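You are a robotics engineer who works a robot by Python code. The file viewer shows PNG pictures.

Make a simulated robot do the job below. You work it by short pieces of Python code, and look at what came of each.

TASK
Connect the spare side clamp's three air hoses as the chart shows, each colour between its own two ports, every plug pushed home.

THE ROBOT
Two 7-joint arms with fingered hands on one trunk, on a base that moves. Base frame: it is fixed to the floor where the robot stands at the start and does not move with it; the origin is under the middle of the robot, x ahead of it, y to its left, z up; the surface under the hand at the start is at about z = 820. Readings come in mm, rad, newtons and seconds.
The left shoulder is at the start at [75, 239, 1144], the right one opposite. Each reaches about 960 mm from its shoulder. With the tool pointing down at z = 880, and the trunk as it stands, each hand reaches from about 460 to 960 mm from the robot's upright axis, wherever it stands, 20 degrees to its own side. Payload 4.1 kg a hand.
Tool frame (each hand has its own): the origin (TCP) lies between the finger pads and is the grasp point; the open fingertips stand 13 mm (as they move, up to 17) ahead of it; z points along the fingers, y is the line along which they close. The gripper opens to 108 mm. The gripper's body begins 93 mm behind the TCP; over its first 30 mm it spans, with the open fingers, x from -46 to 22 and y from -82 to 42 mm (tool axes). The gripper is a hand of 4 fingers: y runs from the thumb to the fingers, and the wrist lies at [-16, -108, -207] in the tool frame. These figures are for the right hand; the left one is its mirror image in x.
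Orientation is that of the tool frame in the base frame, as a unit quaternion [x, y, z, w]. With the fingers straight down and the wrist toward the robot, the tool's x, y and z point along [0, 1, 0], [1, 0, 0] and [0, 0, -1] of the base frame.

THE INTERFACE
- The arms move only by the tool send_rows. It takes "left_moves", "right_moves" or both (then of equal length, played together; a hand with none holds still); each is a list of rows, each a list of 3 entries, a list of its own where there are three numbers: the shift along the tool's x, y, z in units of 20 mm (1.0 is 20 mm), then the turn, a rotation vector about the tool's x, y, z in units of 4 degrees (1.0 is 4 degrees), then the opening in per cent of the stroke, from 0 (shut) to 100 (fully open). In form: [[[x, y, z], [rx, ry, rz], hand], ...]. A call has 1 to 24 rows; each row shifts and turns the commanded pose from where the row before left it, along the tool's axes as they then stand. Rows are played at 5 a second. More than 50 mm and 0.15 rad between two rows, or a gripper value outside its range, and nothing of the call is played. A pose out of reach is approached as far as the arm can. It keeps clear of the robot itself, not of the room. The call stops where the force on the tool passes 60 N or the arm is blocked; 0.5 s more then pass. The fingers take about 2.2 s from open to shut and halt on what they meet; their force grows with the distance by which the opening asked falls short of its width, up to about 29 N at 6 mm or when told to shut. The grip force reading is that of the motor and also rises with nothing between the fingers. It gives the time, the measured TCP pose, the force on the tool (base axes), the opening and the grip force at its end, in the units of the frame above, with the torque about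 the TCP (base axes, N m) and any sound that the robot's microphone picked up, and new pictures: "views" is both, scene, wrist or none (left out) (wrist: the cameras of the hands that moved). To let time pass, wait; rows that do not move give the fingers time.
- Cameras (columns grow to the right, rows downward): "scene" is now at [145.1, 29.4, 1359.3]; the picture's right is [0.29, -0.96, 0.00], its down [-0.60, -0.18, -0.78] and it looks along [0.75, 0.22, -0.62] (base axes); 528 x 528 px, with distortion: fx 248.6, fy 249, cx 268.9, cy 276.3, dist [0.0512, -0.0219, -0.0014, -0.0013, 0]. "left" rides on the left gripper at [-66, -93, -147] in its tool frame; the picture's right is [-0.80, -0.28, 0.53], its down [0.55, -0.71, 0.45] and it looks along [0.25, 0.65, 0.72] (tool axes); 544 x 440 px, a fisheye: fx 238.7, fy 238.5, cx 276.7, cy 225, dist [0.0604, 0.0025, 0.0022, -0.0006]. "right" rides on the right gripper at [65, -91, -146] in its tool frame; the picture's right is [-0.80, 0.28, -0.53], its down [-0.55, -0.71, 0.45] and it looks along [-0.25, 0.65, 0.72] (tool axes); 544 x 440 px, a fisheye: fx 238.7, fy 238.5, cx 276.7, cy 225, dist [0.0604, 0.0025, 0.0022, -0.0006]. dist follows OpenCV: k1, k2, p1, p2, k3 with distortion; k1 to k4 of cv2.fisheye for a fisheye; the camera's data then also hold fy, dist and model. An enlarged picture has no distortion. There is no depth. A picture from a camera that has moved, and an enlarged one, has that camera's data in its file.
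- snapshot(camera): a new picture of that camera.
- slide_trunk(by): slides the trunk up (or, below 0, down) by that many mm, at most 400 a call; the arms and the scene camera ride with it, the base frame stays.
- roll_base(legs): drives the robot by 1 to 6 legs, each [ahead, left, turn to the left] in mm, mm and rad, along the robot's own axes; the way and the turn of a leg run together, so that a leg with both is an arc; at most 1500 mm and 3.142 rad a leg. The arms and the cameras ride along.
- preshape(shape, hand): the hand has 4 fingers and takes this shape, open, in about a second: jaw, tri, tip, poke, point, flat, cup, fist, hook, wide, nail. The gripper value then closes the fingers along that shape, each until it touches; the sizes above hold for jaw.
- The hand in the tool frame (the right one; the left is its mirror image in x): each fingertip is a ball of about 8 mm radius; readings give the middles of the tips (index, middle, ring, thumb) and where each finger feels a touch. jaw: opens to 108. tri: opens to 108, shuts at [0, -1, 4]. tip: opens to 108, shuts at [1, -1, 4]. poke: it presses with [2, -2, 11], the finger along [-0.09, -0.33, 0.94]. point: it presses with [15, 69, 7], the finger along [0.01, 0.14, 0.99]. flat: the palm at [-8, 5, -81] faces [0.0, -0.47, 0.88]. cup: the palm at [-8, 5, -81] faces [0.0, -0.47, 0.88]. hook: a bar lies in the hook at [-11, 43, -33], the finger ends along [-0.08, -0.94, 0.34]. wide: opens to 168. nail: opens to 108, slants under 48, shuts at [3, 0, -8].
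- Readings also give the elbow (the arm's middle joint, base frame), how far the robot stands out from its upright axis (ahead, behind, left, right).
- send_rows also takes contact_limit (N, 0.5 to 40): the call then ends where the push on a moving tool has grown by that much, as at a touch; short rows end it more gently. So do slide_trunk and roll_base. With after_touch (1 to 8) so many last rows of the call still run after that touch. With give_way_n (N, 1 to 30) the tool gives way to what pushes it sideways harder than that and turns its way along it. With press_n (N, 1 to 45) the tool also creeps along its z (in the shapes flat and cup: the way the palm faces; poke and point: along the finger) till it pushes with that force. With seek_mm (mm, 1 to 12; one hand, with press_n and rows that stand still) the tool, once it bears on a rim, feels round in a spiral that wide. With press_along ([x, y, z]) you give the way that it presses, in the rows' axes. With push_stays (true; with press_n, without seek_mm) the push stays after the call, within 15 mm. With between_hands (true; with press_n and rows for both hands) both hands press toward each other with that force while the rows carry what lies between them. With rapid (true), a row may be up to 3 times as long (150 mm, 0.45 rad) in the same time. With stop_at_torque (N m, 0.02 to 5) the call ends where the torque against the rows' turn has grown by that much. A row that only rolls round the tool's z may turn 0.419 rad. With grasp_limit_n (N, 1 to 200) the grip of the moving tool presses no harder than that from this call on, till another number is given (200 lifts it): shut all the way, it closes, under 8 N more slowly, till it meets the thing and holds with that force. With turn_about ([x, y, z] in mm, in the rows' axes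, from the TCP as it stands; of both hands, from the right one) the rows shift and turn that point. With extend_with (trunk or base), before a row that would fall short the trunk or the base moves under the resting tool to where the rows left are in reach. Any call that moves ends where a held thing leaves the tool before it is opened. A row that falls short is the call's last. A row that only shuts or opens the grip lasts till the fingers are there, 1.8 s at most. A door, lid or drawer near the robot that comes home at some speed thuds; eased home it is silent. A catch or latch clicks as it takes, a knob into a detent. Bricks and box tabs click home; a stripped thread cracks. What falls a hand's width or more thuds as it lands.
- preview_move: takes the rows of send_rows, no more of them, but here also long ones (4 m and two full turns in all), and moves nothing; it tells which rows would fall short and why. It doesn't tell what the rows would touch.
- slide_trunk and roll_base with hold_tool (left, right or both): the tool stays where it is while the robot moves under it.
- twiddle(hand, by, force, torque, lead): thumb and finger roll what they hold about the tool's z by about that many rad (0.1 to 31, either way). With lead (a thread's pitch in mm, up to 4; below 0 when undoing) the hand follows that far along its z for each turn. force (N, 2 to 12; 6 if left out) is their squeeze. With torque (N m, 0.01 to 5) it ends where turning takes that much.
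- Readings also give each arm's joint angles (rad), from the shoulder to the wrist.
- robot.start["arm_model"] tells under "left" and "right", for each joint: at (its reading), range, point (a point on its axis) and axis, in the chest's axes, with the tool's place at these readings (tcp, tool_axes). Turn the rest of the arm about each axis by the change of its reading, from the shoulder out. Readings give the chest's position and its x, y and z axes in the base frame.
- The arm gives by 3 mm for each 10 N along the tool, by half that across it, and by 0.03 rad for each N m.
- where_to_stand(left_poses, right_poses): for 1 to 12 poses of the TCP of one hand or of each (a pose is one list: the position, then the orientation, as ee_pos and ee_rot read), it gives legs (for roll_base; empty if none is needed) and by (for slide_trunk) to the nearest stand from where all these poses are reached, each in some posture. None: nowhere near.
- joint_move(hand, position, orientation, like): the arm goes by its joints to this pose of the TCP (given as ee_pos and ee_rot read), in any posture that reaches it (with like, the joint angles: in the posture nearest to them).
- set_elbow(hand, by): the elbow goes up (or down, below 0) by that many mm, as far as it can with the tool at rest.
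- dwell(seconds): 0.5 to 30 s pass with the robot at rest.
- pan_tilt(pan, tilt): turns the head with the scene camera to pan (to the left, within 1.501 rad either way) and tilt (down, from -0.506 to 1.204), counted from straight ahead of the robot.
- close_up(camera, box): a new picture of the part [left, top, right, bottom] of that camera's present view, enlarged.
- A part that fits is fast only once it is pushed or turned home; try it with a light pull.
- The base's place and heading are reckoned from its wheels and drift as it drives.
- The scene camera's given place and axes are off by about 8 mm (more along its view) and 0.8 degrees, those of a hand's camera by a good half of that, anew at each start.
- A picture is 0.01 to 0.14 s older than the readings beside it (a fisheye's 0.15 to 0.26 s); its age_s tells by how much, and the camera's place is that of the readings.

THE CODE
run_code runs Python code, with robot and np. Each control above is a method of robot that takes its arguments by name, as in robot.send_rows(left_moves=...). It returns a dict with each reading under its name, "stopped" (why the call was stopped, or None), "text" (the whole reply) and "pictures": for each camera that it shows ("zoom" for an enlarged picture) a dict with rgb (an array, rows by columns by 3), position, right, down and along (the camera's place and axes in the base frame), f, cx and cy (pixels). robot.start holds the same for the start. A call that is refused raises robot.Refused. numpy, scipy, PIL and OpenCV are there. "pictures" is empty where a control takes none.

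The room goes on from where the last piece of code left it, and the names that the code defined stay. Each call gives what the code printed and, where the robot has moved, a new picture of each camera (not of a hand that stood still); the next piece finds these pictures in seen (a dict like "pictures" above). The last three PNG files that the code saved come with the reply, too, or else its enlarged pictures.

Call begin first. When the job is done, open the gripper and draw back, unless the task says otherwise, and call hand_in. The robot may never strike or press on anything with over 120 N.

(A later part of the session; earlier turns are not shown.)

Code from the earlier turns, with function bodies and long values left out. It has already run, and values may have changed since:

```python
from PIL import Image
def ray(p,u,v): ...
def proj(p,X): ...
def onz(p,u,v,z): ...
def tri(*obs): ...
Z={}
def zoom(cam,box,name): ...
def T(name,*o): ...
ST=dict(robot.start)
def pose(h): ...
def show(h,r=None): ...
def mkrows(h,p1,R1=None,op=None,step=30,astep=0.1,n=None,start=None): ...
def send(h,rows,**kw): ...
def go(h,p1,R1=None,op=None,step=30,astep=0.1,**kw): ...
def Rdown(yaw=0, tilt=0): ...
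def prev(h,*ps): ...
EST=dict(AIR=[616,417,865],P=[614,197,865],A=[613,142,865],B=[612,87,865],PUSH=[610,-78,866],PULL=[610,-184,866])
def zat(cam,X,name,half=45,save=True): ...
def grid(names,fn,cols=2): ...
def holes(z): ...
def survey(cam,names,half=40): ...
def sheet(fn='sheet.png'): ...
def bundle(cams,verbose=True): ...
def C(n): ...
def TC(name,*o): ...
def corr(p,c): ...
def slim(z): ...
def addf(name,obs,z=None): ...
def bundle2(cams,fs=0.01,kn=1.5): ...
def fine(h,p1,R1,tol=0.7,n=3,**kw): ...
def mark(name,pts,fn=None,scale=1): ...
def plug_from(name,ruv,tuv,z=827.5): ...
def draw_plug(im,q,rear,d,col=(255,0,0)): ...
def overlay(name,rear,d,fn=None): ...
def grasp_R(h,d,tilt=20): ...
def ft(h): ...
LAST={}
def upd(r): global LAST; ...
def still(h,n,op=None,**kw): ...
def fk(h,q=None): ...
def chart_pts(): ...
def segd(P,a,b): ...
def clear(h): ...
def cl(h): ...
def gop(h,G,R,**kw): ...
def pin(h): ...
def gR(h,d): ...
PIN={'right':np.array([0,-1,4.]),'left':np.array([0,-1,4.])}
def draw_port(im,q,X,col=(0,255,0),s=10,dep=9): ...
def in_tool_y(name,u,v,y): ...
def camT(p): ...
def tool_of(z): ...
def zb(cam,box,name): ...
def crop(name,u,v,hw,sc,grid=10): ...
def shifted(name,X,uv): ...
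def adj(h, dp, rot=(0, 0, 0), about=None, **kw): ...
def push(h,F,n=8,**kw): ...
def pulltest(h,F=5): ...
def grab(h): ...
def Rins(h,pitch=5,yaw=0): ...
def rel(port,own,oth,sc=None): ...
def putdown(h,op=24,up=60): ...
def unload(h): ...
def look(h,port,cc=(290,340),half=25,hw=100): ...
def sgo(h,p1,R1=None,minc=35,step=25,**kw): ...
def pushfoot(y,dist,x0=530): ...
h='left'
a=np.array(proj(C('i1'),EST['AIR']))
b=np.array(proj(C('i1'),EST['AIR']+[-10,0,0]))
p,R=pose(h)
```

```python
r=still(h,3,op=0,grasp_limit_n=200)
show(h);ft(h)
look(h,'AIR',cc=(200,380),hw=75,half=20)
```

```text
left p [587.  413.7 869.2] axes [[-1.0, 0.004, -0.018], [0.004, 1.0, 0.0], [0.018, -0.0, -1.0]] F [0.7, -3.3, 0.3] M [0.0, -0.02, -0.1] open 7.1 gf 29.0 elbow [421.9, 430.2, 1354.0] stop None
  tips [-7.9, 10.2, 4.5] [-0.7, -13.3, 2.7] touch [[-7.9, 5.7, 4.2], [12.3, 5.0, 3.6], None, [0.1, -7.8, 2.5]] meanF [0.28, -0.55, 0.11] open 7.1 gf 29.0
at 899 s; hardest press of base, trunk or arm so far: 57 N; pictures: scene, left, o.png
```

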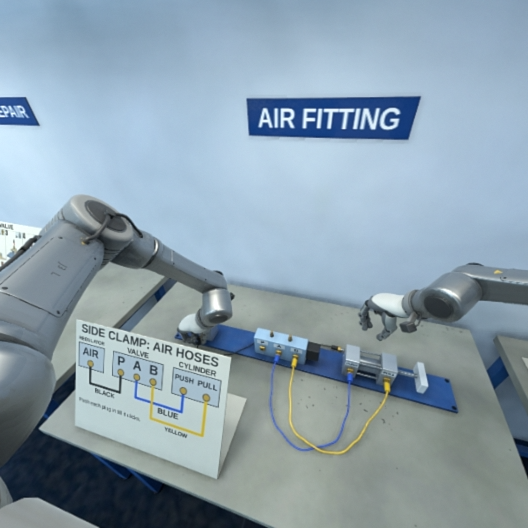

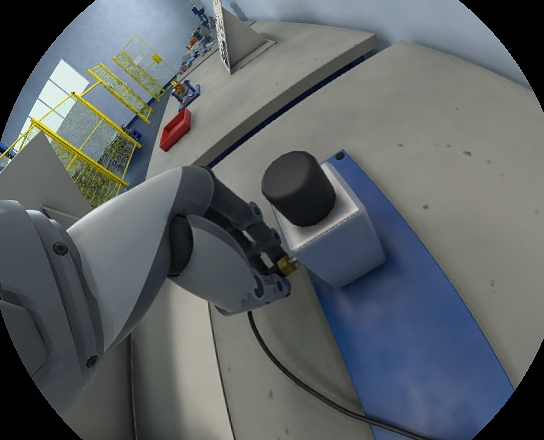

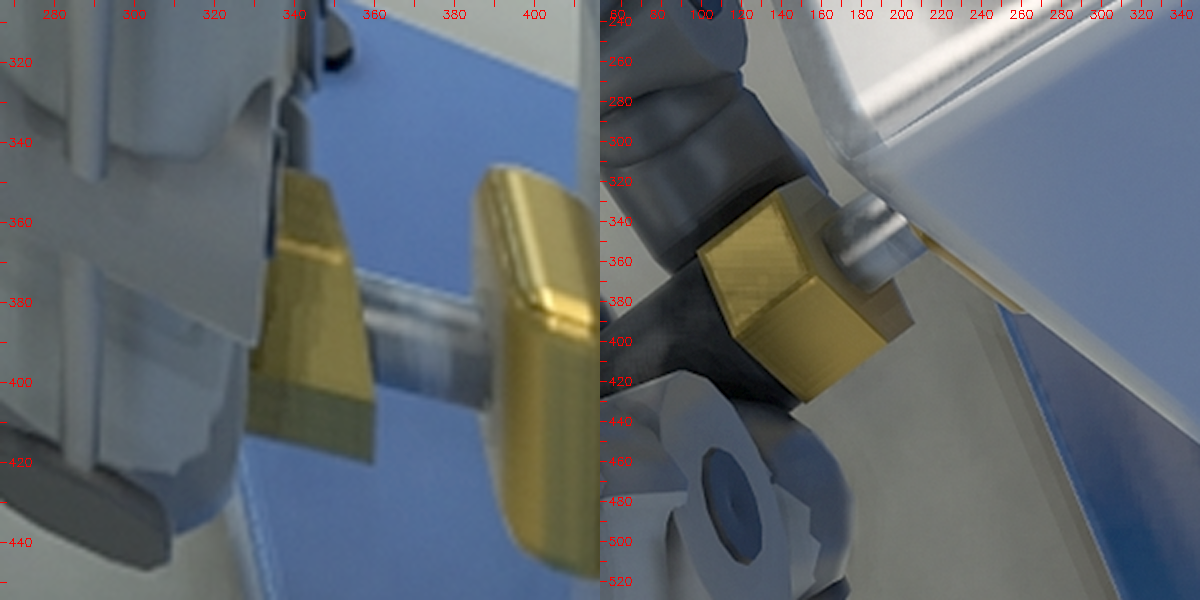

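```python
r=send(h,[[(pose(h)[1].inv().apply([0.5,-1.0,2.6])/20).tolist(),[0,0,0],0]])
show(h)
r=push(h,22,n=10)
show(h)
look(h,'AIR',cc=(200,380),hw=75,half=20)
```

```text
left p [586.9 414.4 872. ] axes [[-1.0, 0.004, -0.016], [0.004, 1.0, 0.0], [0.016, -0.0, -1.0]] F [0.1, -2.1, -3.3] M [-0.03, 0.09, -0.09] open 6.6 gf 29.2 elbow [419.1, 428.1, 1354.6] stop None
>> heard: snap
moved [ 8.5  1.3 -0.5] F [-23.6, -0.5, 0.4] None
  tips [-7.9, 9.2, 3.2] [0.6, -14.3, 2.8] touch [[-7.2, 6.7, 3.4], [6.5, 5.1, 3.3], None, [0.8, -8.7, 2.7]] meanF [-15.34, -1.58, -1.6] open 5.9 gf 29.0
]
heard: snap
hardest press of base, trunk or arm so far: 57 N
stops so far: 1
left p [595.4 415.7 871.5] axes [[-1.0, -0.004, -0.006], [-0.004, 1.0, -0.0], [0.006, 0.0, -1.0]] F [-23.6, -0.5, 0.4] M [-0.02, 0.16, -0.11] open 5.9 gf 29.0 elbow [422.7, 429.5, 1351.3] stop None
at 902 s; hardest press of base, trunk or arm so far: 57 N; pictures: scene, left, o.png
```

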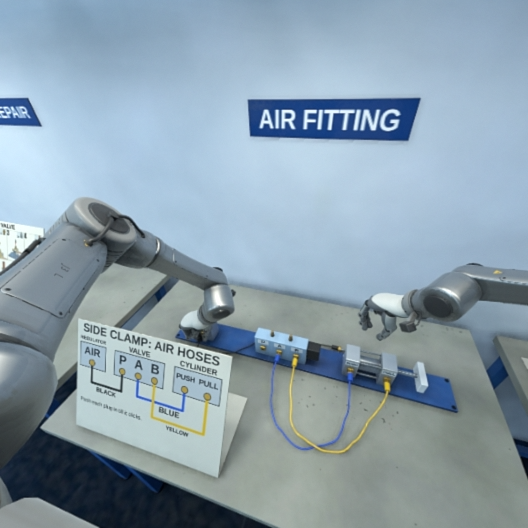

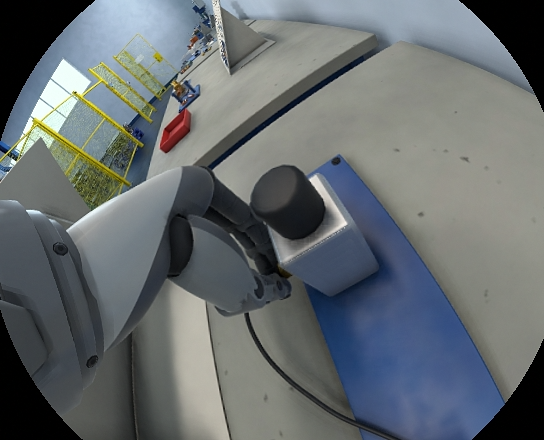

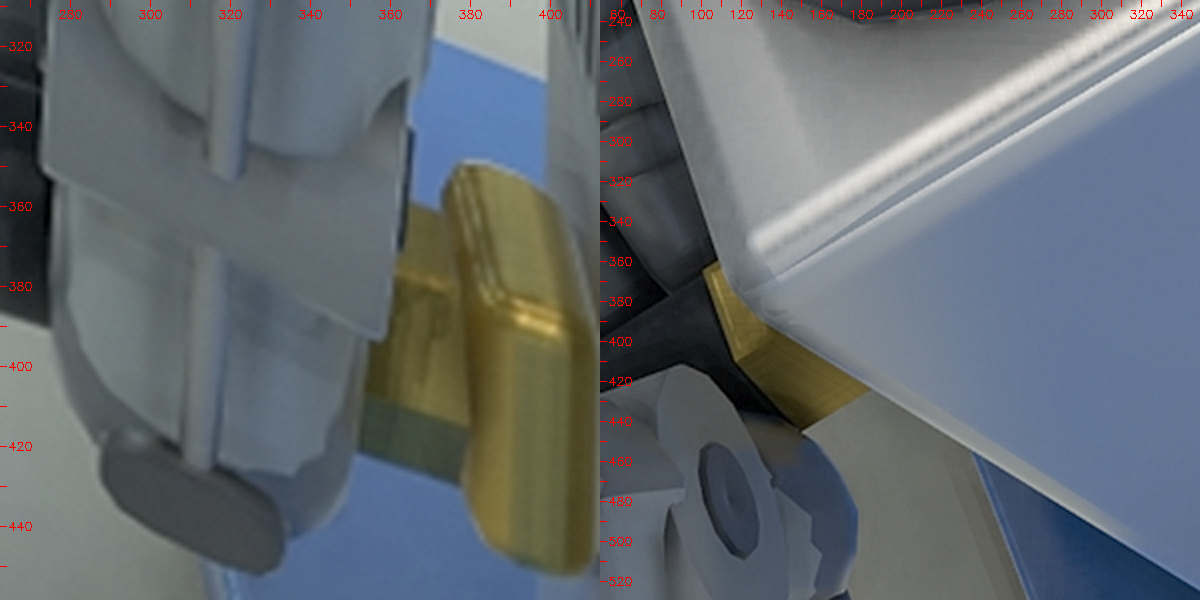

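```python
unload(h); r=still(h,2,op=22)
r=go(h,[588,415,900],Rins(h,0),step=10,contact_limit=4)
print(cl(h))
r=sgo(h,[585,405,1000],Rins(h,0))
show(h);print(cl(h),ST['left_joints'] if 'left_joints' in ST else [k for k in ST if 'left' in k])
zat('right',EST['AIR']+[-15,0,0],'i1',half=25)
```

```text
unloaded [-3.6, 3.1, -1.6] [593.6 414.9 874. ]
('wrist', 65)
left p [ 585.6  405.7 1000.2] axes [[-1.0, 0.004, -0.008], [0.004, 1.0, -0.002], [0.008, -0.002, -1.0]] F [-0.1, 0.8, 0.2] M [-0.02, -0.02, -0.02] open 25.1 gf 0.1 elbow [391.6, 457.6, 1443.6] stop None
('wrist', 84) ['left_ee_pos', 'left_ee_rot', 'left_ft_force', 'left_moment', 'left_opening', 'left_grasp_force', 'left_shape', 'left_fingertips', 'left_joint angles', 'left_elbow', 'trunk travel left (down, up)', 'left_mean force', "left joints allow a turn about the tool's z of", 'the left forearm leant on something, up to 51 N', 'stopped in row 4 (left hand)', 'left hand out of reach, approached as far as the arm can', 'left_touch', 'stopped in row 5 (left hand)', 'stopped in row 7 (left hand)', 'stopped in row 8 (left hand)', 'stopped in row 6 (left hand)']
at 915 s; hardest press of base, trunk or arm so far: 57 N; pictures: scene, left, 1369_zoom.png
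```

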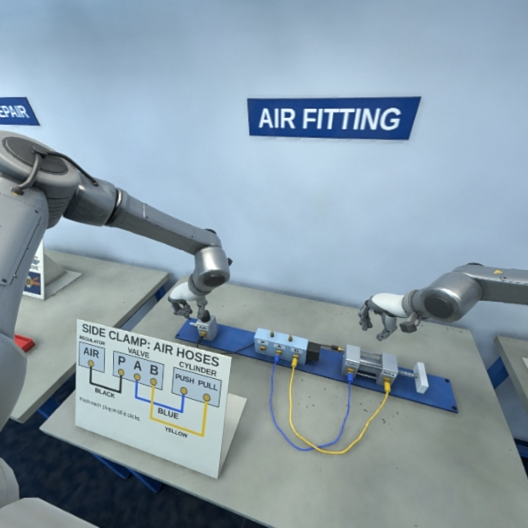

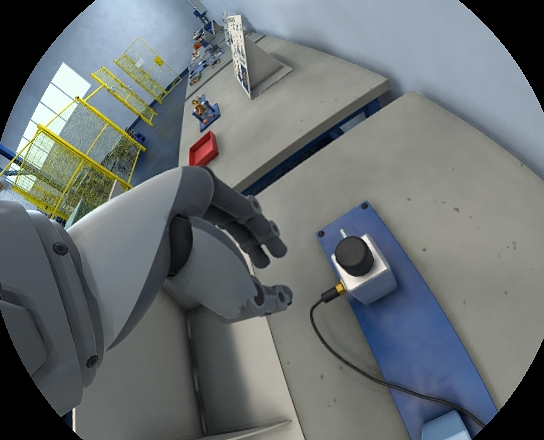

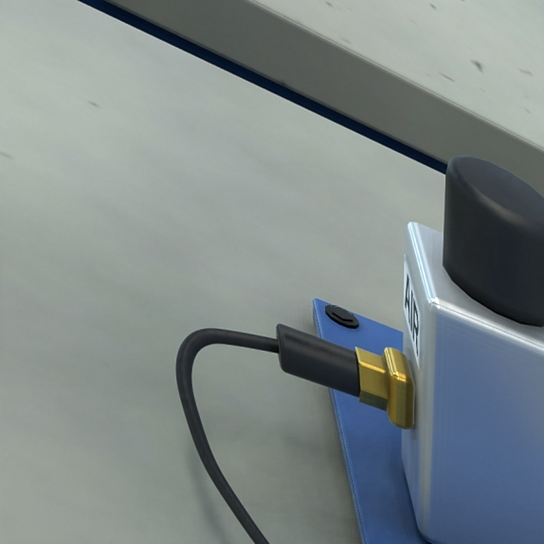

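```python
show('right');print(ST['left_joint angles'],ST['right_joint angles'])
q=robot.snapshot(camera='right')['pictures']['right'];Image.fromarray(q['rgb']).resize((1088,880)).save('a.png')
zat('right',np.array([720,10,828.]),'p1',half=70)
Image.fromarray(Z['p1']['rgb']).save('b.png')
zat('scene',np.array([650,100,850.]),'s',half=80)
Image.fromarray(Z['s']['rgb']).save('c.png')
```

```text
right p [ 655.3 -110.8 1009.2] axes [[-0.704, 0.711, -0.009], [0.711, 0.704, 0.004], [0.009, -0.004, -1.0]] F [-1.2, -0.5, -0.4] M [0.01, 0.03, 0.0] open 27.2 gf 0.2 elbow [415.9, -439.3, 1375.7] stop None
[1.628, 1.038, -2.128, 1.576, -1.775, 1.306, -0.661] [1.415, 0.925, -1.721, 1.524, -1.607, 0.445, -2.981]
at 915 s; hardest press of base, trunk or arm so far: 57 N; pictures: a.png, b.png, c.png
```

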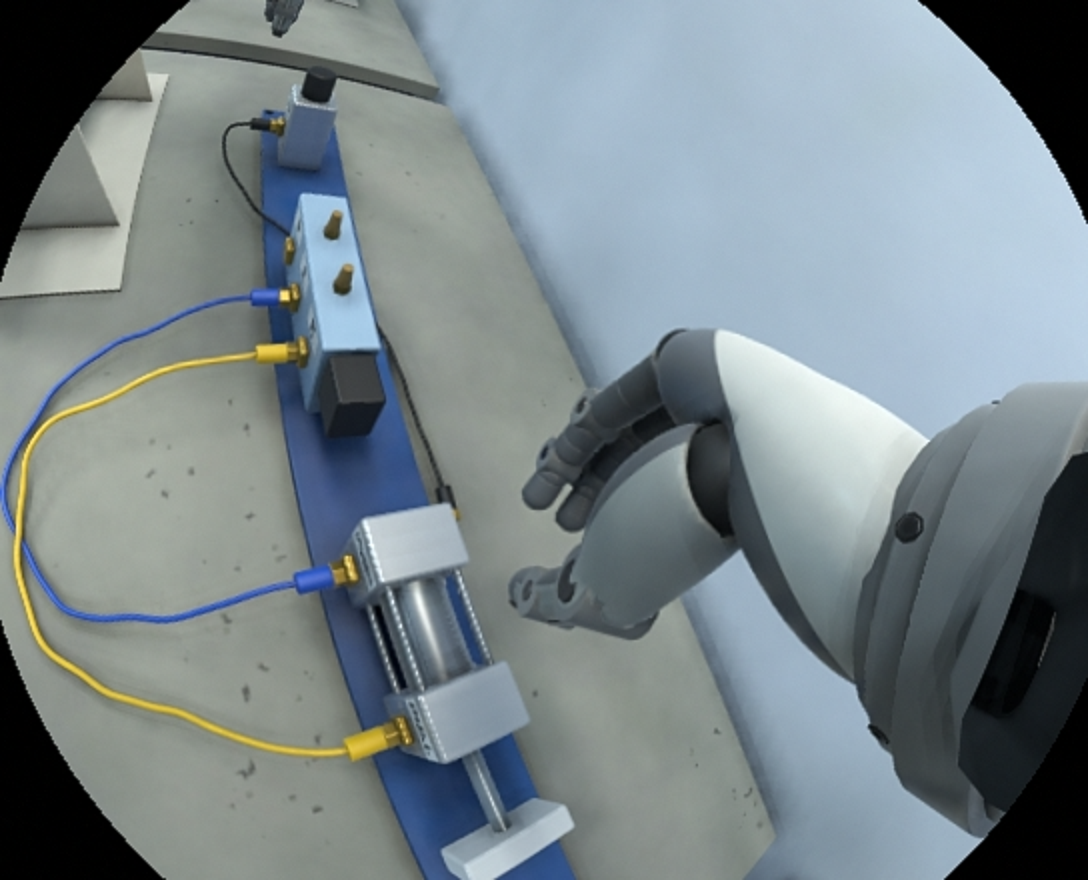

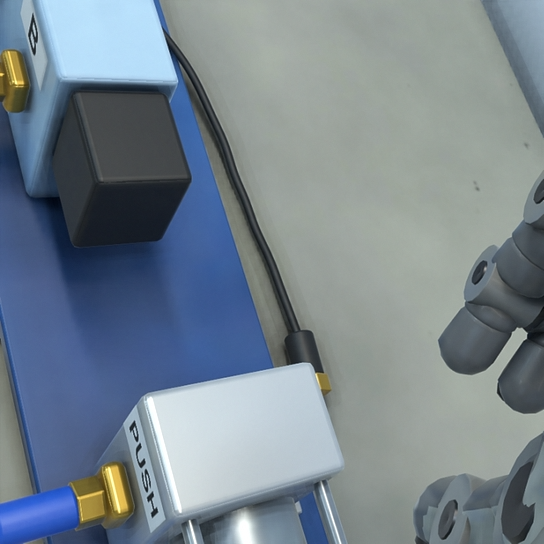

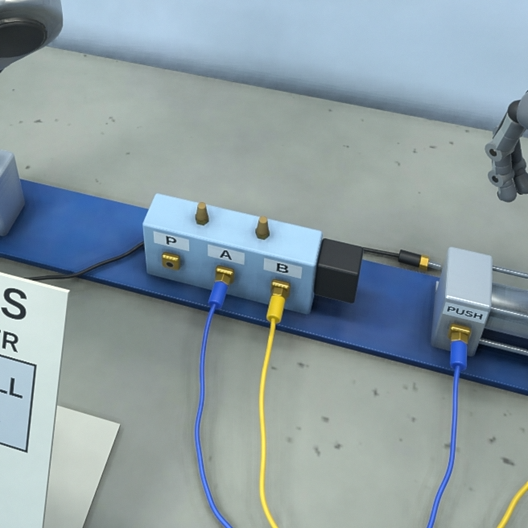

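```python
q=C('p1')
print('rear',onz(q,299,338,827.5),'hex',onz(q,318,384,827.5))
print('plate edge',onz(q,232,240,832),onz(q,273,365,832))
for uv in [(170,42),(215,130),(250,220),(285,305)]: print('hose',onz(q,*uv,822))
print('push block top corners',onz(q,312,365,915),onz(q,343,466,915))
s=C('s');print('scene rear',onz(s,400,256,827.5),'hexfront',onz(s,429,264,827.5),'edge',onz(s,400,268,832))
print(PIN)
```

```text
rear [712.52 -19.56 827.5 ] hex [714.13 -43.09 827.5 ]
plate edge [693.91  32.06 832.  ] [694.03 -31.27 832.  ]
hose [699.96 154.44 822.  ]
hose [708.29  99.79 822.  ]
hose [710.81  46.97 822.  ]
hose [714.    -0.09 822.  ]
push block top corners [668.18 -59.62 915.  ] [667.03 -95.66 915.  ]
scene rear [723.07 -31.   827.5 ] hexfront [721.65 -61.32 827.5 ] edge [704.46 -32.09 832.  ]
{'right': array([ 0., -1.,  4.]), 'left': array([ 0., -1.,  4.])}
at 915 s; hardest press of base, trunk or arm so far: 57 N; pictures: none, as the robot has not moved
```

```python
q=robot.snapshot(camera='right')['pictures']['right']
print('table rear',onz(q,220,50,820),onz(q,300,195,820),onz(q,385,415,820))
ql=robot.snapshot(camera='left')['pictures']['left']
pts=[((323,300),870),((313,307),862),((312,322),845),((325,345),828),((350,365),826),((380,381),834),((420,394),834),((455,405),834),((480,421),834)]
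P=[onz(ql,*uv,z) for uv,z in pts]+[np.array(x) for x in [(700,154,822),(708,100,822),(711,47,822),(714,0,823),(712.5,-19.5,827.5)]]
P=np.array(P);print(P.round());print('len',np.linalg.norm(np.diff(P,axis=0),axis=1).sum())
prev('right',([700,-250,1020],Rdown(35)),([800,-320,1000],Rdown(35)))
prev('left',([560,200,1010],Rdown(90)),([460,80,960],Rdown(75)),([490,50,1090],Rdown(45)),([690,40,1160],Rdown(0)),([715,-32,900],Rdown(0)),([715,-32,832],Rdown(0)))
```

```text
table rear [913.6  687.49 820.  ] [947.75  66.43 820.  ] [ 922.16 -466.49  820.  ]
[[575. 417. 870.]
 [556. 418. 862.]
 [541. 405. 845.]
 [540. 372. 828.]
 [561. 334. 826.]
 [589. 300. 834.]
 [624. 265. 834.]
 [654. 235. 834.]
 [670. 205. 834.]
 [700. 154. 822.]
 [708. 100. 822.]
 [711.  47. 822.]
 [714.   0. 823.]
 [712. -20. 828.]]
len 532.4811966521308
right hand would fall short: row 1, 2, 3, 4, 5, 6 (row 1: joint 7 at its end (1 is at the shoulder); short by 40.0 mm and 0.052 rad; another posture of the arm reaches the last pose; with extend_with the robot looks for a place from which the rows are in reach)
right fingertips at the last pose, as now bent (base frame): [[810.0, -301.0, 996.0], [821.0, -317.0, 996.0], [809.0, -348.0, 1059.0], [782.0, -335.0, 997.0]]
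every row is in reach
left fingertips at the last pose, as now bent (base frame): [[735.0, -41.0, 825.0], [735.0, -22.0, 825.0], [708.0, -5.0, 889.0], [696.0, -30.0, 826.0]]
at 915 s; hardest press of base, trunk or arm so far: 57 N; pictures: scene
```

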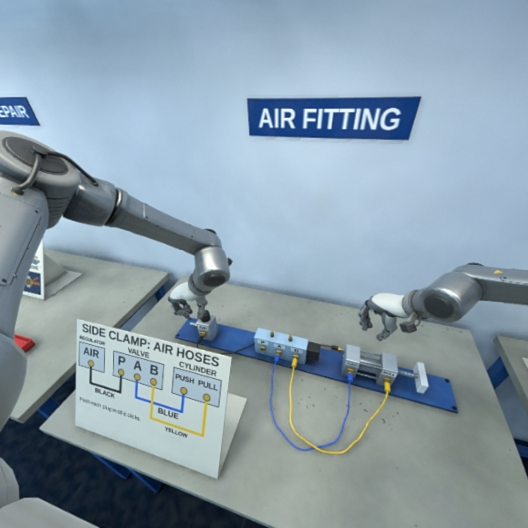

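```python
for yw in (20,5):
    prev('right',([655,-130,1020],Rdown(yw)),([720,-250,1020],Rdown(yw)),([790,-310,1000],Rdown(yw)))
```

```text
right hand would fall short: row 8, 9 (row 8: joint 7 at its end (1 is at the shoulder); short by 26.0 mm and 0.0 rad; another posture of the arm reaches the last pose; with extend_with the robot looks for a place from which the rows are in reach)
right fingertips at the last pose, as now bent (base frame): [[805.0, -295.0, 996.0], [812.0, -313.0, 996.0], [792.0, -339.0, 1059.0], [769.0, -320.0, 997.0]]
every row is in reach
right fingertips at the last pose, as now bent (base frame): [[809.0, -299.0, 996.0], [810.0, -318.0, 996.0], [784.0, -339.0, 1060.0], [768.0, -314.0, 997.0]]
at 915 s; hardest press of base, trunk or arm so far: 57 N; pictures: scene
```

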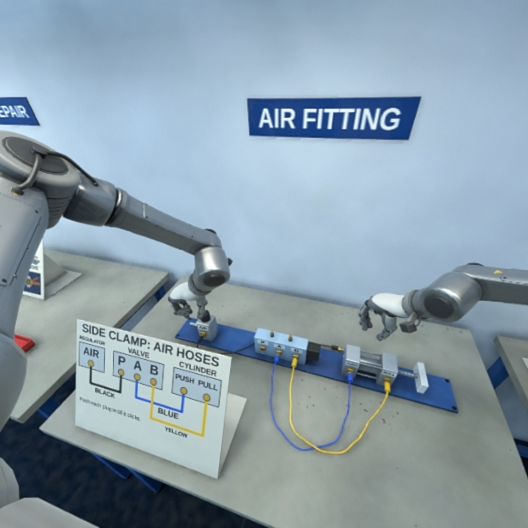

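```python
r=go('right',[655,-130,1020],Rdown(5),contact_limit=None) if False else go('right',[655,-130,1020],Rdown(5))
r=go('right',[720,-250,1020],Rdown(5));r=go('right',[790,-320,1010],Rdown(5));show('right')
for p_,yw in [([570,220,1020],90),([500,110,1000],85)]:
    r=sgo('left',p_,Rdown(yw));print(pose('left')[0],ST['left_elbow'],cl('left'),ST['left_joint angles'],r['stopped'])
    if r['stopped']:break
```

```text
right p [ 788.2 -319.8 1010.4] axes [[-0.088, 0.996, 0.003], [0.996, 0.088, 0.003], [0.003, 0.003, -1.0]] F [-0.1, 0.0, 0.0] M [-0.03, 0.03, 0.01] open 27.2 gf 0.0 elbow [397.2, -468.2, 1356.6] stop None
[ 569.5  220.3 1018. ] [451.0, 348.8, 1443.4] ('hand', 74) [1.695, 0.719, -2.026, 1.607, -1.607, 1.48, -0.391] None
[ 498.7  110.5 1000.8] [471.9, 264.8, 1420.9] ('hand', 56) [1.688, 0.487, -1.958, 1.695, -1.581, 1.532, -0.166] None
at 936 s; hardest press of base, trunk or arm so far: 57 N; pictures: scene, right, left
```

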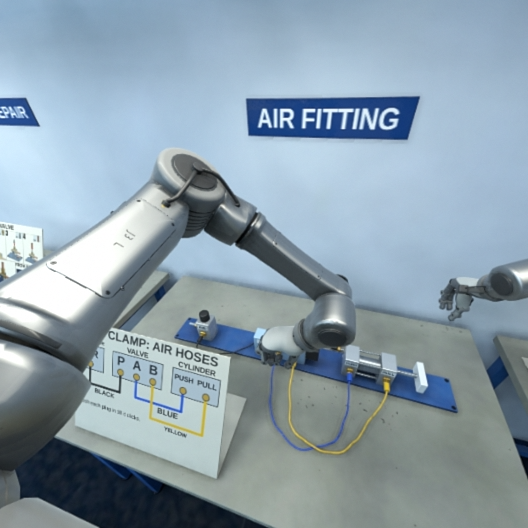

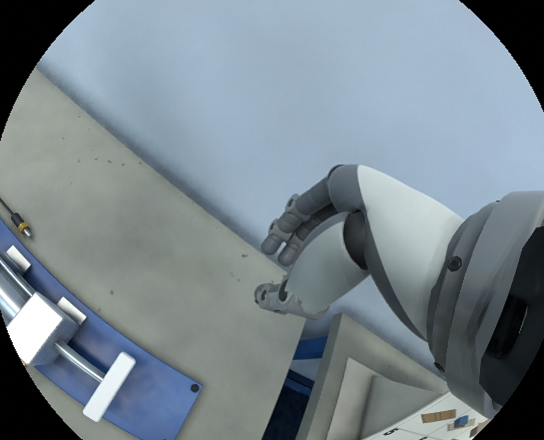

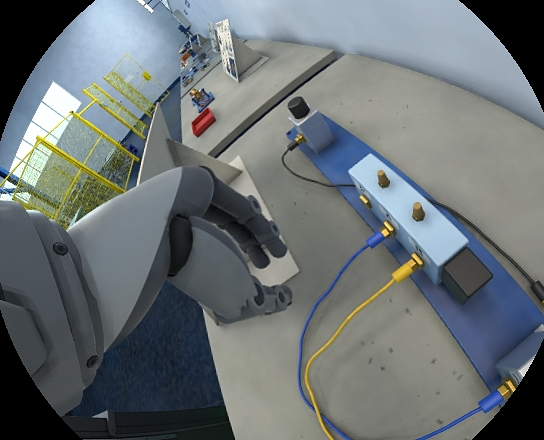

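```python
for p_,yw in [([520,40,1090],55),([680,30,1140],0),([725,-30,940],0)]:
    r=sgo('left',p_,Rdown(yw));print(pose('left')[0],ST['left_elbow'],cl('left'),ST['left_joint angles'],r['stopped'])
    if r['stopped']:break
zat('left',np.array([713,-35,828.]),'p1',half=45)
zat('right',np.array([713,-35,828.]),'p2',half=35)
```

```text
[ 518.9   39.9 1091. ] [454.8, 229.0, 1497.5] ('hand', 132) [1.89, 0.461, -1.869, 1.782, -1.669, 1.517, -0.524] None
[ 681.5   31.6 1141.1] [444.9, 314.3, 1509.3] ('wrist', 253) [1.862, 0.684, -1.834, 1.55, -1.866, 0.953, -1.709] None
[726.3 -31.3 940.7] [477.3, 214.8, 1351.4] ('fore', 195) [1.562, 0.314, -1.892, 1.073, -2.026, 0.787, -1.681] None
at 954 s; hardest press of base, trunk or arm so far: 57 N; pictures: scene, left, 1432_zoom.png, 1434_zoom.png
```

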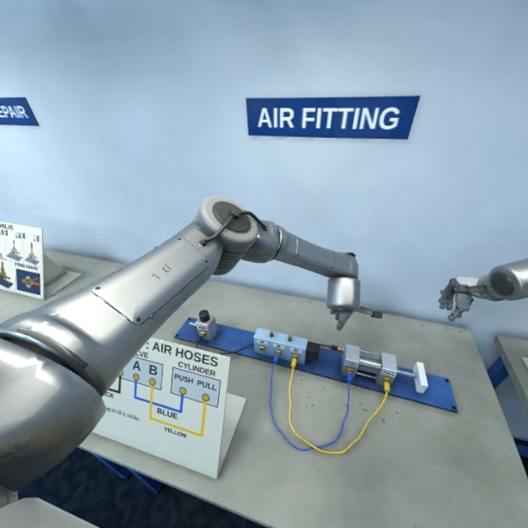

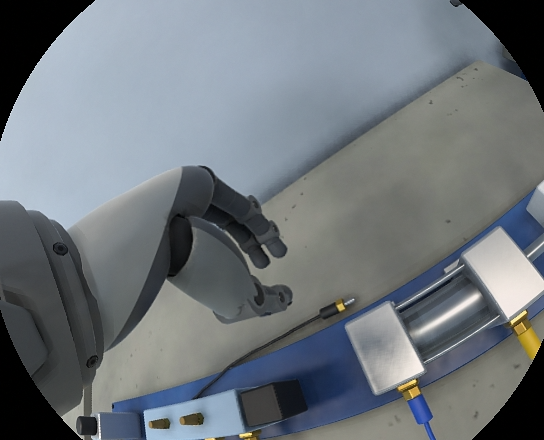

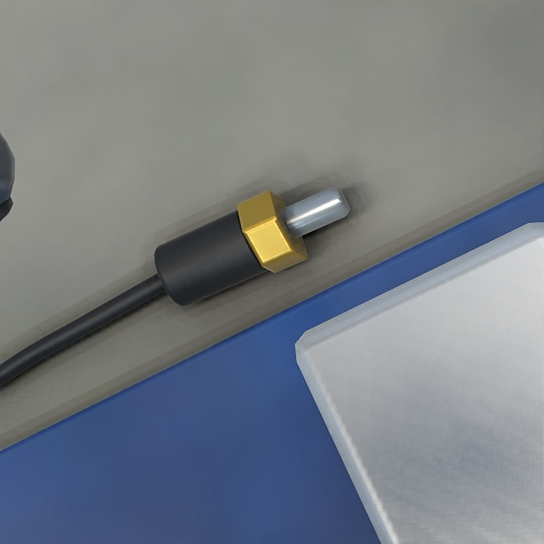

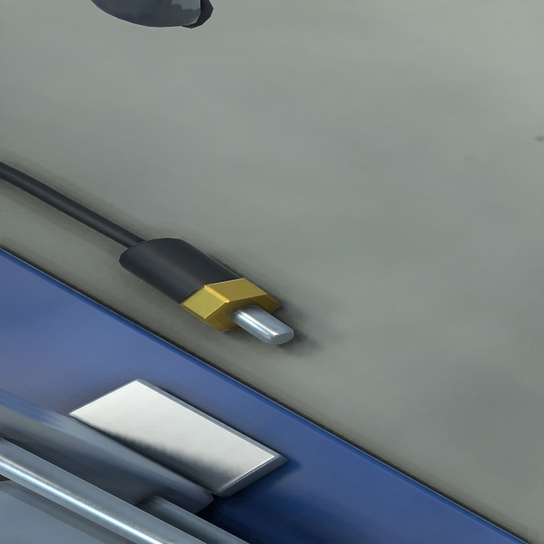

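```python
rear,d=plug_from('p1',(168,278),(343,201))
print(rear,d)
q=C('p1');print('edge',onz(q,0,452,832),onz(q,200,352,832),onz(q,400,254,832),onz(q,543,182,832))
rear2,d2=plug_from('p2',(143,252),(283,338))
q=C('p2');print('edge',onz(q,0,250,832),onz(q,200,355,832),onz(q,540,540,832))
ft('left')
```

```text
rear [713.17 -18.59 827.5 ] tip [710.23 -61.36 827.5 ] len 42.9 heading -93.9
[713.15 -18.83 827.5 ] [-0.07 -1.    0.  ]
edge [695.82  32.04 832.  ] [695.46 -20.08 832.  ] [694.79 -66.95 832.  ] [694.67 -97.95 832.  ]
rear [712.96 -17.54 827.5 ] tip [711.42 -61.34 827.5 ] len 43.8 heading -92.0
edge [696.83  -4.15 832.  ] [697.69 -57.02 832.  ] [ 697.93 -162.4   832.  ]
  tips [-9.9, 18.8, 3.6] [0.6, -20.0, 3.8] touch None meanF None open 25.1 gf 0.1
at 954 s; hardest press of base, trunk or arm so far: 57 N; pictures: none, as the robot has not moved
```

```python
h='left';Rg=Rdown(-3)
r=still(h,1,op=45);th=np.array(ST['left_fingertips'][3]);print(th)
def goth(X,**kw): return go(h,np.array(X,float)-Rg.apply(th),Rg,**kw)
def thp():
    p,R=pose(h);return p+R.apply(ST['left_fingertips'][3])
r=goth([703,-32,880],step=20,contact_limit=4);print(thp(),cl(h))
r=goth([702,-32,848],step=8,contact_limit=3);print(thp(),cl(h));show(h)
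zat('left',np.array([708,-35,832.]),'p1',half=45)
zat('right',np.array([708,-35,832.]),'p2',half=35)
```

```text
[  3.  -31.6   3.3]
[703.9  -31.58 880.27] ('upper', 147)
[699.38 -32.99 847.89] ('upper', 121)
left p [730.8 -37.5 851.2] axes [[0.048, 0.999, -0.003], [0.999, -0.048, 0.0], [-0.0, -0.003, -1.0]] F [-0.7, 0.5, -0.2] M [-0.03, -0.01, 0.02] open 47.0 gf 0.2 elbow [461.0, 189.8, 1276.5] stop None
at 960 s; hardest press of base, trunk or arm so far: 57 N; pictures: scene, left, 1440_zoom.png, 1442_zoom.png
```

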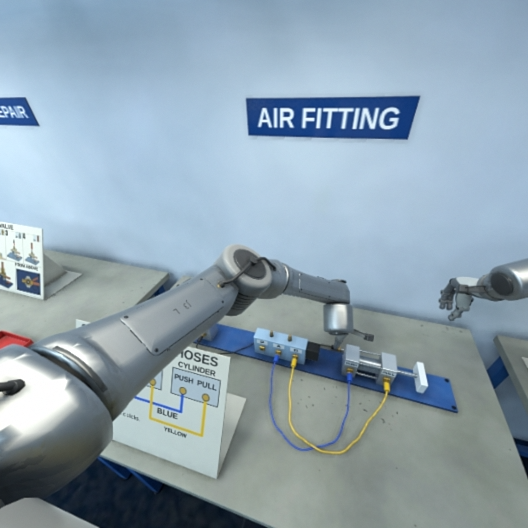

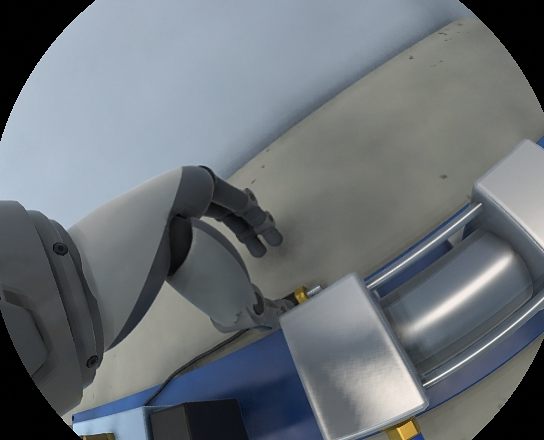

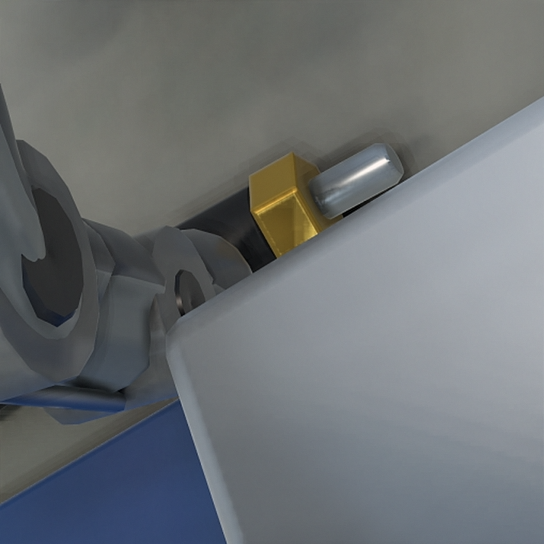

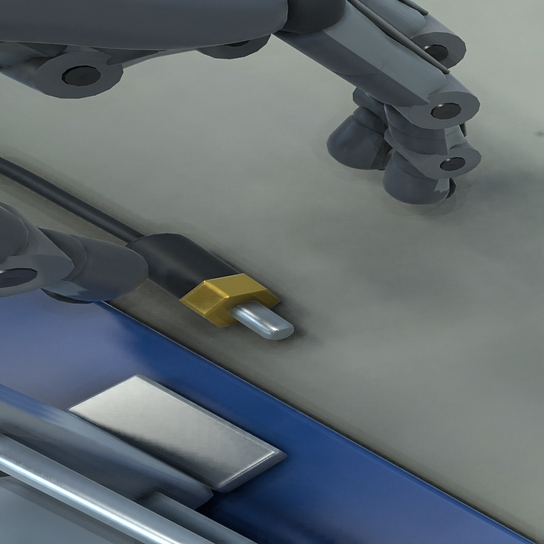

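```python
r=goth([702.5,-32,834],step=2,contact_limit=2);print(thp());show(h);ft(h)
zat('right',np.array([708,-35,832.]),'p2',half=35)
```

```text
STOPPED stopped in row 8 (left hand): the force on the tool changed by as much as was asked; the commanded pose now lies on the row's line, as far along as the tool got
[702.43 -31.14 836.93]
left p [733.8 -36.  840.2] axes [[0.059, 0.998, -0.004], [0.998, -0.059, -0.001], [-0.002, -0.004, -1.0]] F [0.7, 0.0, 0.0] M [0.01, 0.01, -0.02] open 48.7 gf 0.0 elbow [455.2, 186.0, 1262.0] stop stopped in row 8 (left hand): the force on the tool changed by as much as was asked; the commanded pose now lies on the row's line, as far along as the tool got
  tips [-10.3, 32.8, 3.6] [3.0, -31.6, 3.3] touch [None, None, None, [1.7, -32.9, 9.3]] meanF None open 48.7 gf 0.0
at 962 s; hardest press of base, trunk or arm so far: 57 N; pictures: scene, left, 1446_zoom.png
```

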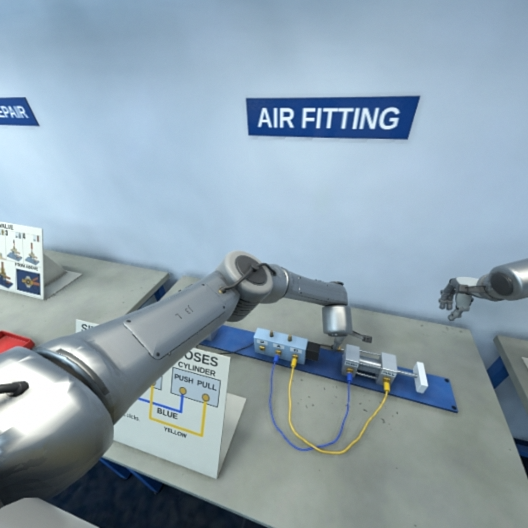

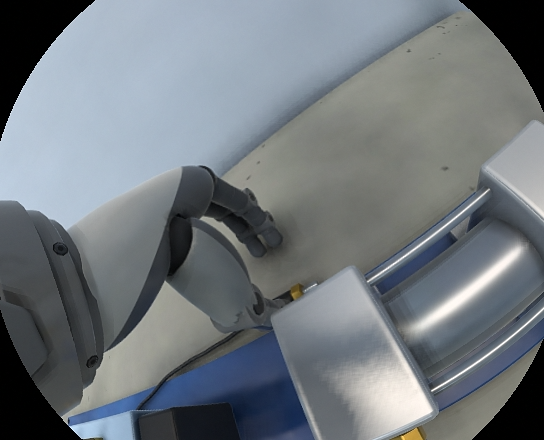

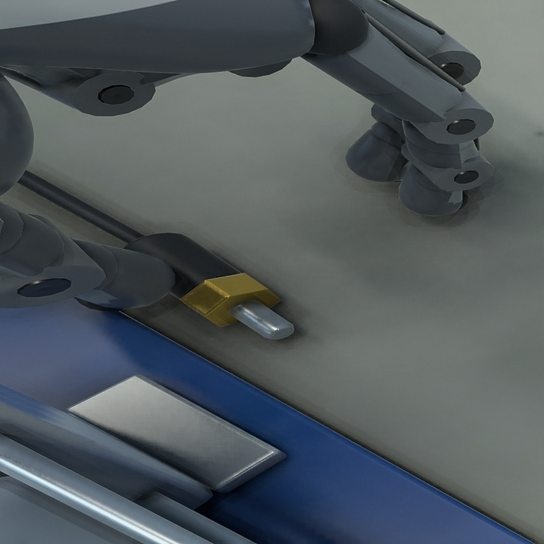

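```python
for X in ([708,-31.5,836],[714,-31.5,833.5],[724,-31.5,832]):
    r=goth(X,step=2.5,contact_limit=4);print(thp(),ST['left_ft_force'],LAST.get('left_touch'))
    if r['stopped']:break
zat('right',np.array([720,-35,832.]),'p2',half=35)
```

```text
[706.47 -31.63 837.28] [0.0, -0.5, 0.7] None
[712.8  -31.94 832.82] [-0.1, -0.4, 0.3] None
[723.2  -29.94 830.82] [-0.7, -1.0, 0.1] None
at 966 s; hardest press of base, trunk or arm so far: 57 N; pictures: scene, left, 1452_zoom.png
```

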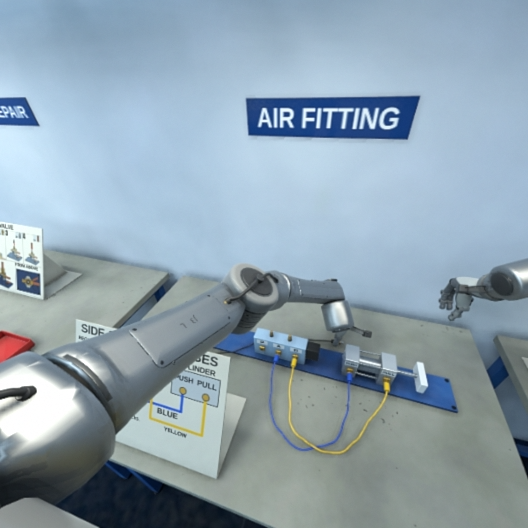

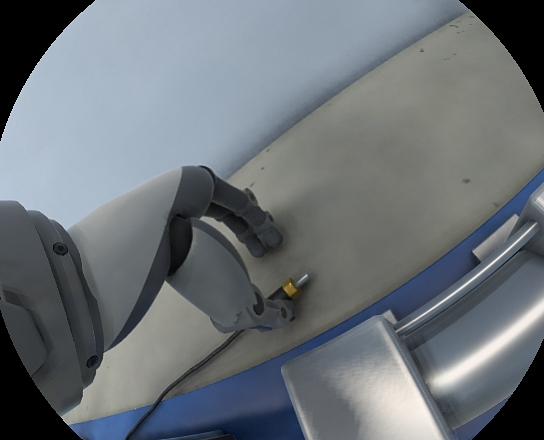

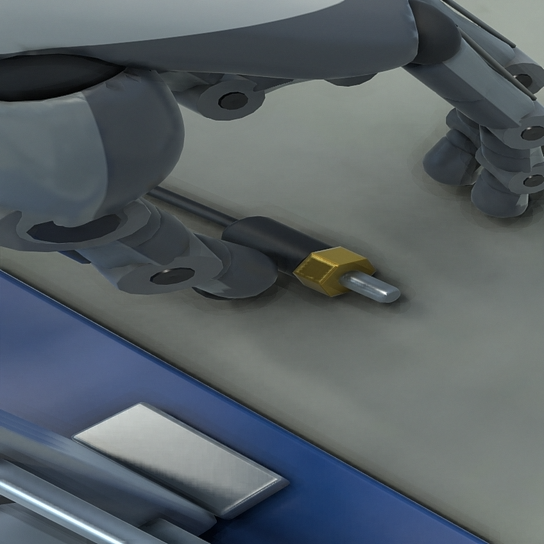

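```python
print(cl(h),ST['left_elbow'])
p,R=pose(h);r=go(h,p+[-3,0,15],R,step=8);r=go(h,[752,-35,900],R,step=20,op=26)
zat('left',np.array([738,-35,828.]),'p1',half=45);print(cl(h))
```

```text
('upper', 92) [447.2, 168.9, 1243.8]
('upper', 150)
at 968 s; hardest press of base, trunk or arm so far: 57 N; pictures: scene, left, 1457_zoom.png
```

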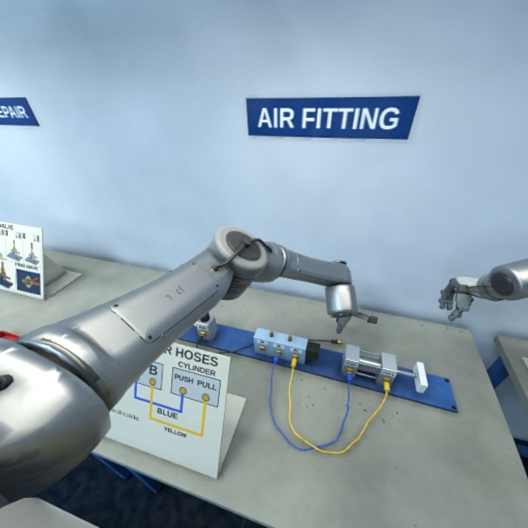

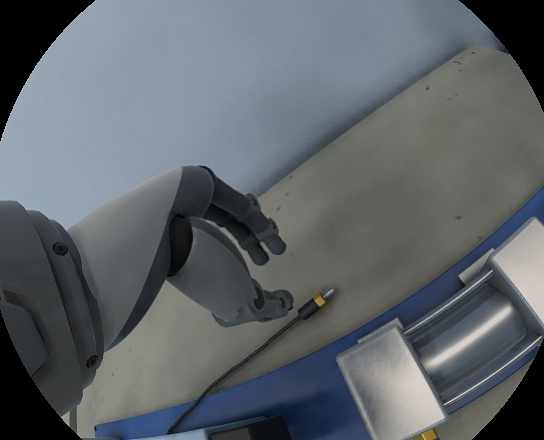

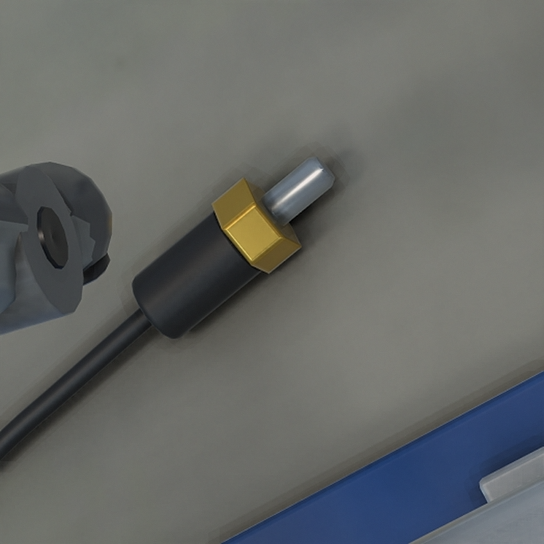

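```python
rear,d=plug_from('p1',(151,311),(323,169))
Rg=gR(h,d);G=rear+d*13;print(G)
r=gop(h,G+[0,0,50],Rg,step=15);print(cl(h),ST['left_elbow'])
upd(robot.set_elbow(hand=h,by=40));print(cl(h),ST['left_elbow'])
r=gop(h,G+[0,0,22],Rg,step=15,contact_limit=4)
r=gop(h,G+[0,0,4],Rg,step=5,op=22,contact_limit=3);show(h);print(cl(h),pose(h)[0]+pose(h)[1].apply(PIN[h])-G)
zat('right',G,'p2',half=35)
```

```text
rear [736.11 -13.73 827.5 ] tip [741.97 -56.64 827.5 ] len 43.3 heading -82.2
[737.93 -27.06 827.5 ]
('upper', 143) [465.7, 185.4, 1294.2]
('upper', 188) [458.7, 131.0, 1331.5]
left p [739.  -24.9 833. ] axes [[-0.138, 0.99, 0.002], [0.99, 0.138, -0.004], [-0.004, 0.001, -1.0]] F [-0.3, -0.7, 0.3] M [-0.02, 0.04, -0.02] open 24.4 gf 0.1 elbow [450.8, 151.3, 1267.8] stop None
('upper', 122) [0.06 2.03 1.5 ]
at 973 s; hardest press of base, trunk or arm so far: 57 N; pictures: scene, left, 1464_zoom.png
```

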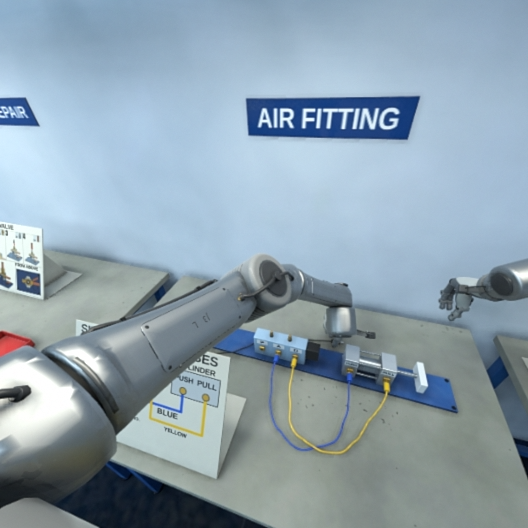

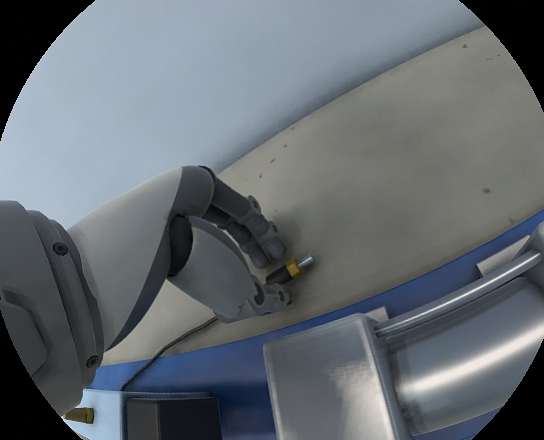

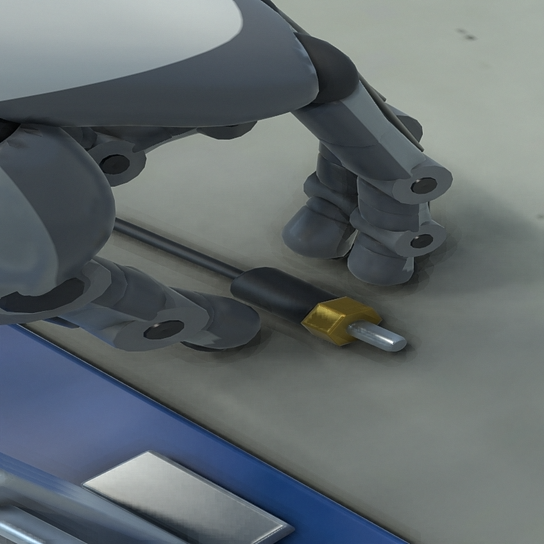

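```python
r=gop(h,G+d*2+[0,0,4],Rg,step=3,contact_limit=3)
r=grab(h)
ok=ST['left_opening']>3 and not r['stopped']
print(ok)
if ok:
    for p_,yw in [([730,0,930],8),([705,35,1130],8),([600,30,1150],30)]:
        r=go(h,p_,Rdown(yw),step=28,astep=0.08);print(pose(h)[0],cl(h),ST['left_ft_force'],ST['left_elbow']);ft(h)
        if r['stopped']:break
zat('scene',np.array([620,200,950.]),'s',half=110)
```

```text
left p [739.8 -29.1 833.4] axes [[-0.127, 0.992, 0.004], [0.992, 0.127, 0.002], [0.001, 0.004, -1.0]] F [-0.8, -0.6, 8.6] M [-0.05, 0.22, -0.02] open 23.2 gf 0.0 elbow [449.8, 146.5, 1266.3] stop None
  tips [-9.3, 20.2, 5.0] [0.9, -19.7, 3.5] touch [None, None, None, [-2.8, -24.2, 13.1]] meanF [-0.63, 0.19, 5.92] open 23.2 gf 0.0
  tips [-9.9, 10.7, 3.6] [0.0, -14.9, 2.8] touch [[-10.8, 5.4, 7.4], [9.9, 4.0, 4.7], None, [-0.8, -10.1, 5.1]] meanF [-2.1, 0.45, 7.66] open 6.2 gf 13.7
  tips [-9.9, 10.7, 3.6] [0.0, -14.9, 2.8] touch [[-9.5, 5.3, 7.3], [8.9, 3.6, 6.2], None, [0.5, -8.9, 5.6]] meanF None open 6.2 gf 8.8
True
[728.4   1.5 929.9] ('fore', 196) [0.0, 0.0, 1.2] [474.5, 200.1, 1369.8]
  tips [-9.9, 10.7, 3.6] [0.0, -14.6, 3.6] touch [[-9.6, 5.9, 7.2], [9.0, 5.0, 5.7], None, [-0.2, -8.4, 4.5]] meanF None open 6.5 gf 8.1
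[ 704.6   33.4 1130.2] ('wrist', 260) [0.4, -0.4, -0.5] [440.7, 272.6, 1526.2]
  tips [-9.9, 10.7, 3.6] [-0.3, -14.0, 3.8] touch [[-10.1, 5.3, 6.2], [9.8, 5.4, 5.9], None, [0.2, -8.5, 5.2]] meanF None open 6.3 gf 8.8
[ 601.3   28.6 1150. ] ('hand', 198) [-1.0, -0.9, 0.3] [421.2, 236.1, 1570.9]
  tips [-9.3, 10.3, 4.4] [0.6, -14.0, 2.7] touch [[-9.5, 3.8, 6.3], [10.0, 3.6, 5.7], None, [-0.1, -7.7, 5.2]] meanF None open 7.3 gf 7.6
at 985 s; hardest press of base, trunk or arm so far: 57 N; pictures: scene, left, 1474_zoom.png
```

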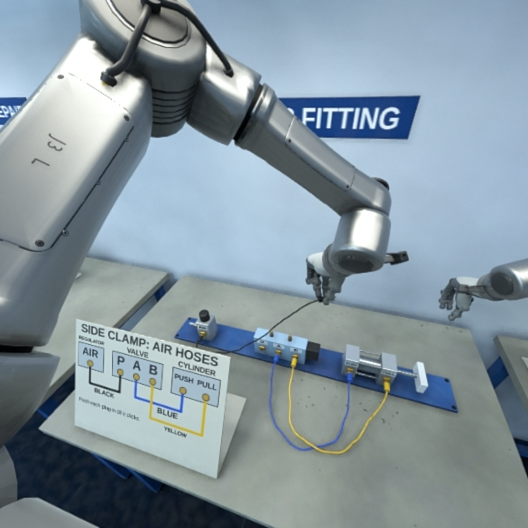

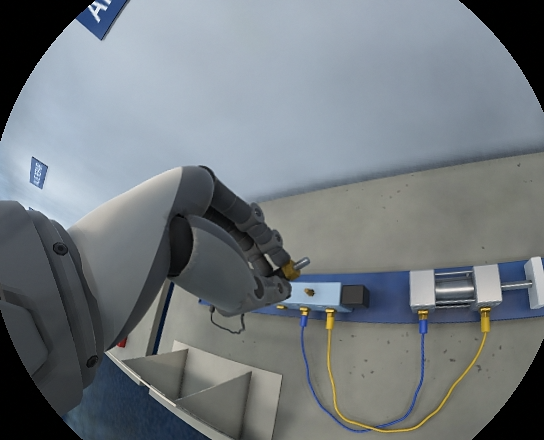

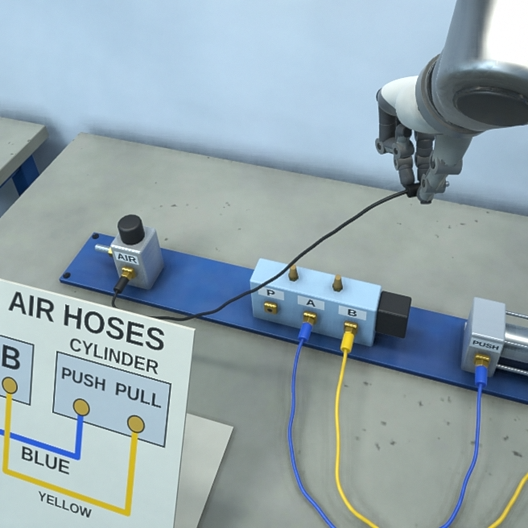

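```python
ok=True
for p_,R_ in [([545,60,1080],Rdown(70)),([545,130,980],Rdown(88)),([560,196,905],Rins(h,2))]:
    r=go(h,p_,R_,step=28,astep=0.09);print(pose(h)[0],cl(h),ST['left_ft_force'],ST['left_elbow']);ft(h)
    if r['stopped'] or cl(h)[1]<40 or ST['left_elbow'][2]<1290:ok=False;break
if ok:
    r=go('right',[700,-220,1020],Rdown(15),step=45);r=go('right',[650,-120,1000],Rdown(40),step=45);show('right')
zat('scene',np.array([560,220,870.]),'s',half=90)
```

```text
[ 545.5   62.3 1079. ] ('hand', 127) [-0.1, -0.4, 0.1] [445.0, 207.5, 1521.6]
  tips [-8.9, 10.0, 3.6] [-0.5, -15.2, 2.6] touch [[-9.1, 3.9, 5.4], [8.6, 3.5, 4.7], None, [0.5, -9.4, 4.9]] meanF None open 8.5 gf 8.3
[544.3 131.6 977.6] ('hand', 70) [1.0, -0.2, -0.6] [471.6, 234.4, 1437.8]
  tips [-9.3, 10.1, 3.9] [-0.5, -14.6, 2.6] touch [[-9.1, 4.0, 5.9], [10.9, 3.7, 4.7], None, [0.0, -8.2, 5.0]] meanF None open 7.3 gf 8.1
[560.6 195.1 908. ] ('wrist', 67) [-0.7, -0.7, 0.0] [473.7, 272.2, 1387.3]
  tips [-9.3, 10.1, 3.9] [-0.5, -14.6, 2.6] touch [[-9.1, 4.1, 6.2], [9.7, 3.3, 5.0], None, [-0.1, -8.0, 5.4]] meanF None open 7.7 gf 7.8
right p [ 651.5 -119.3 1001. ] axes [[-0.644, 0.765, 0.002], [0.765, 0.644, 0.004], [0.002, 0.004, -1.0]] F [0.6, 0.2, 0.0] M [-0.06, -0.02, 0.01] open 27.2 gf 0.0 elbow [417.3, -445.7, 1376.0] stop None
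at 993 s; hardest press of base, trunk or arm so far: 57 N; pictures: scene, right, left, 1482_zoom.png
```

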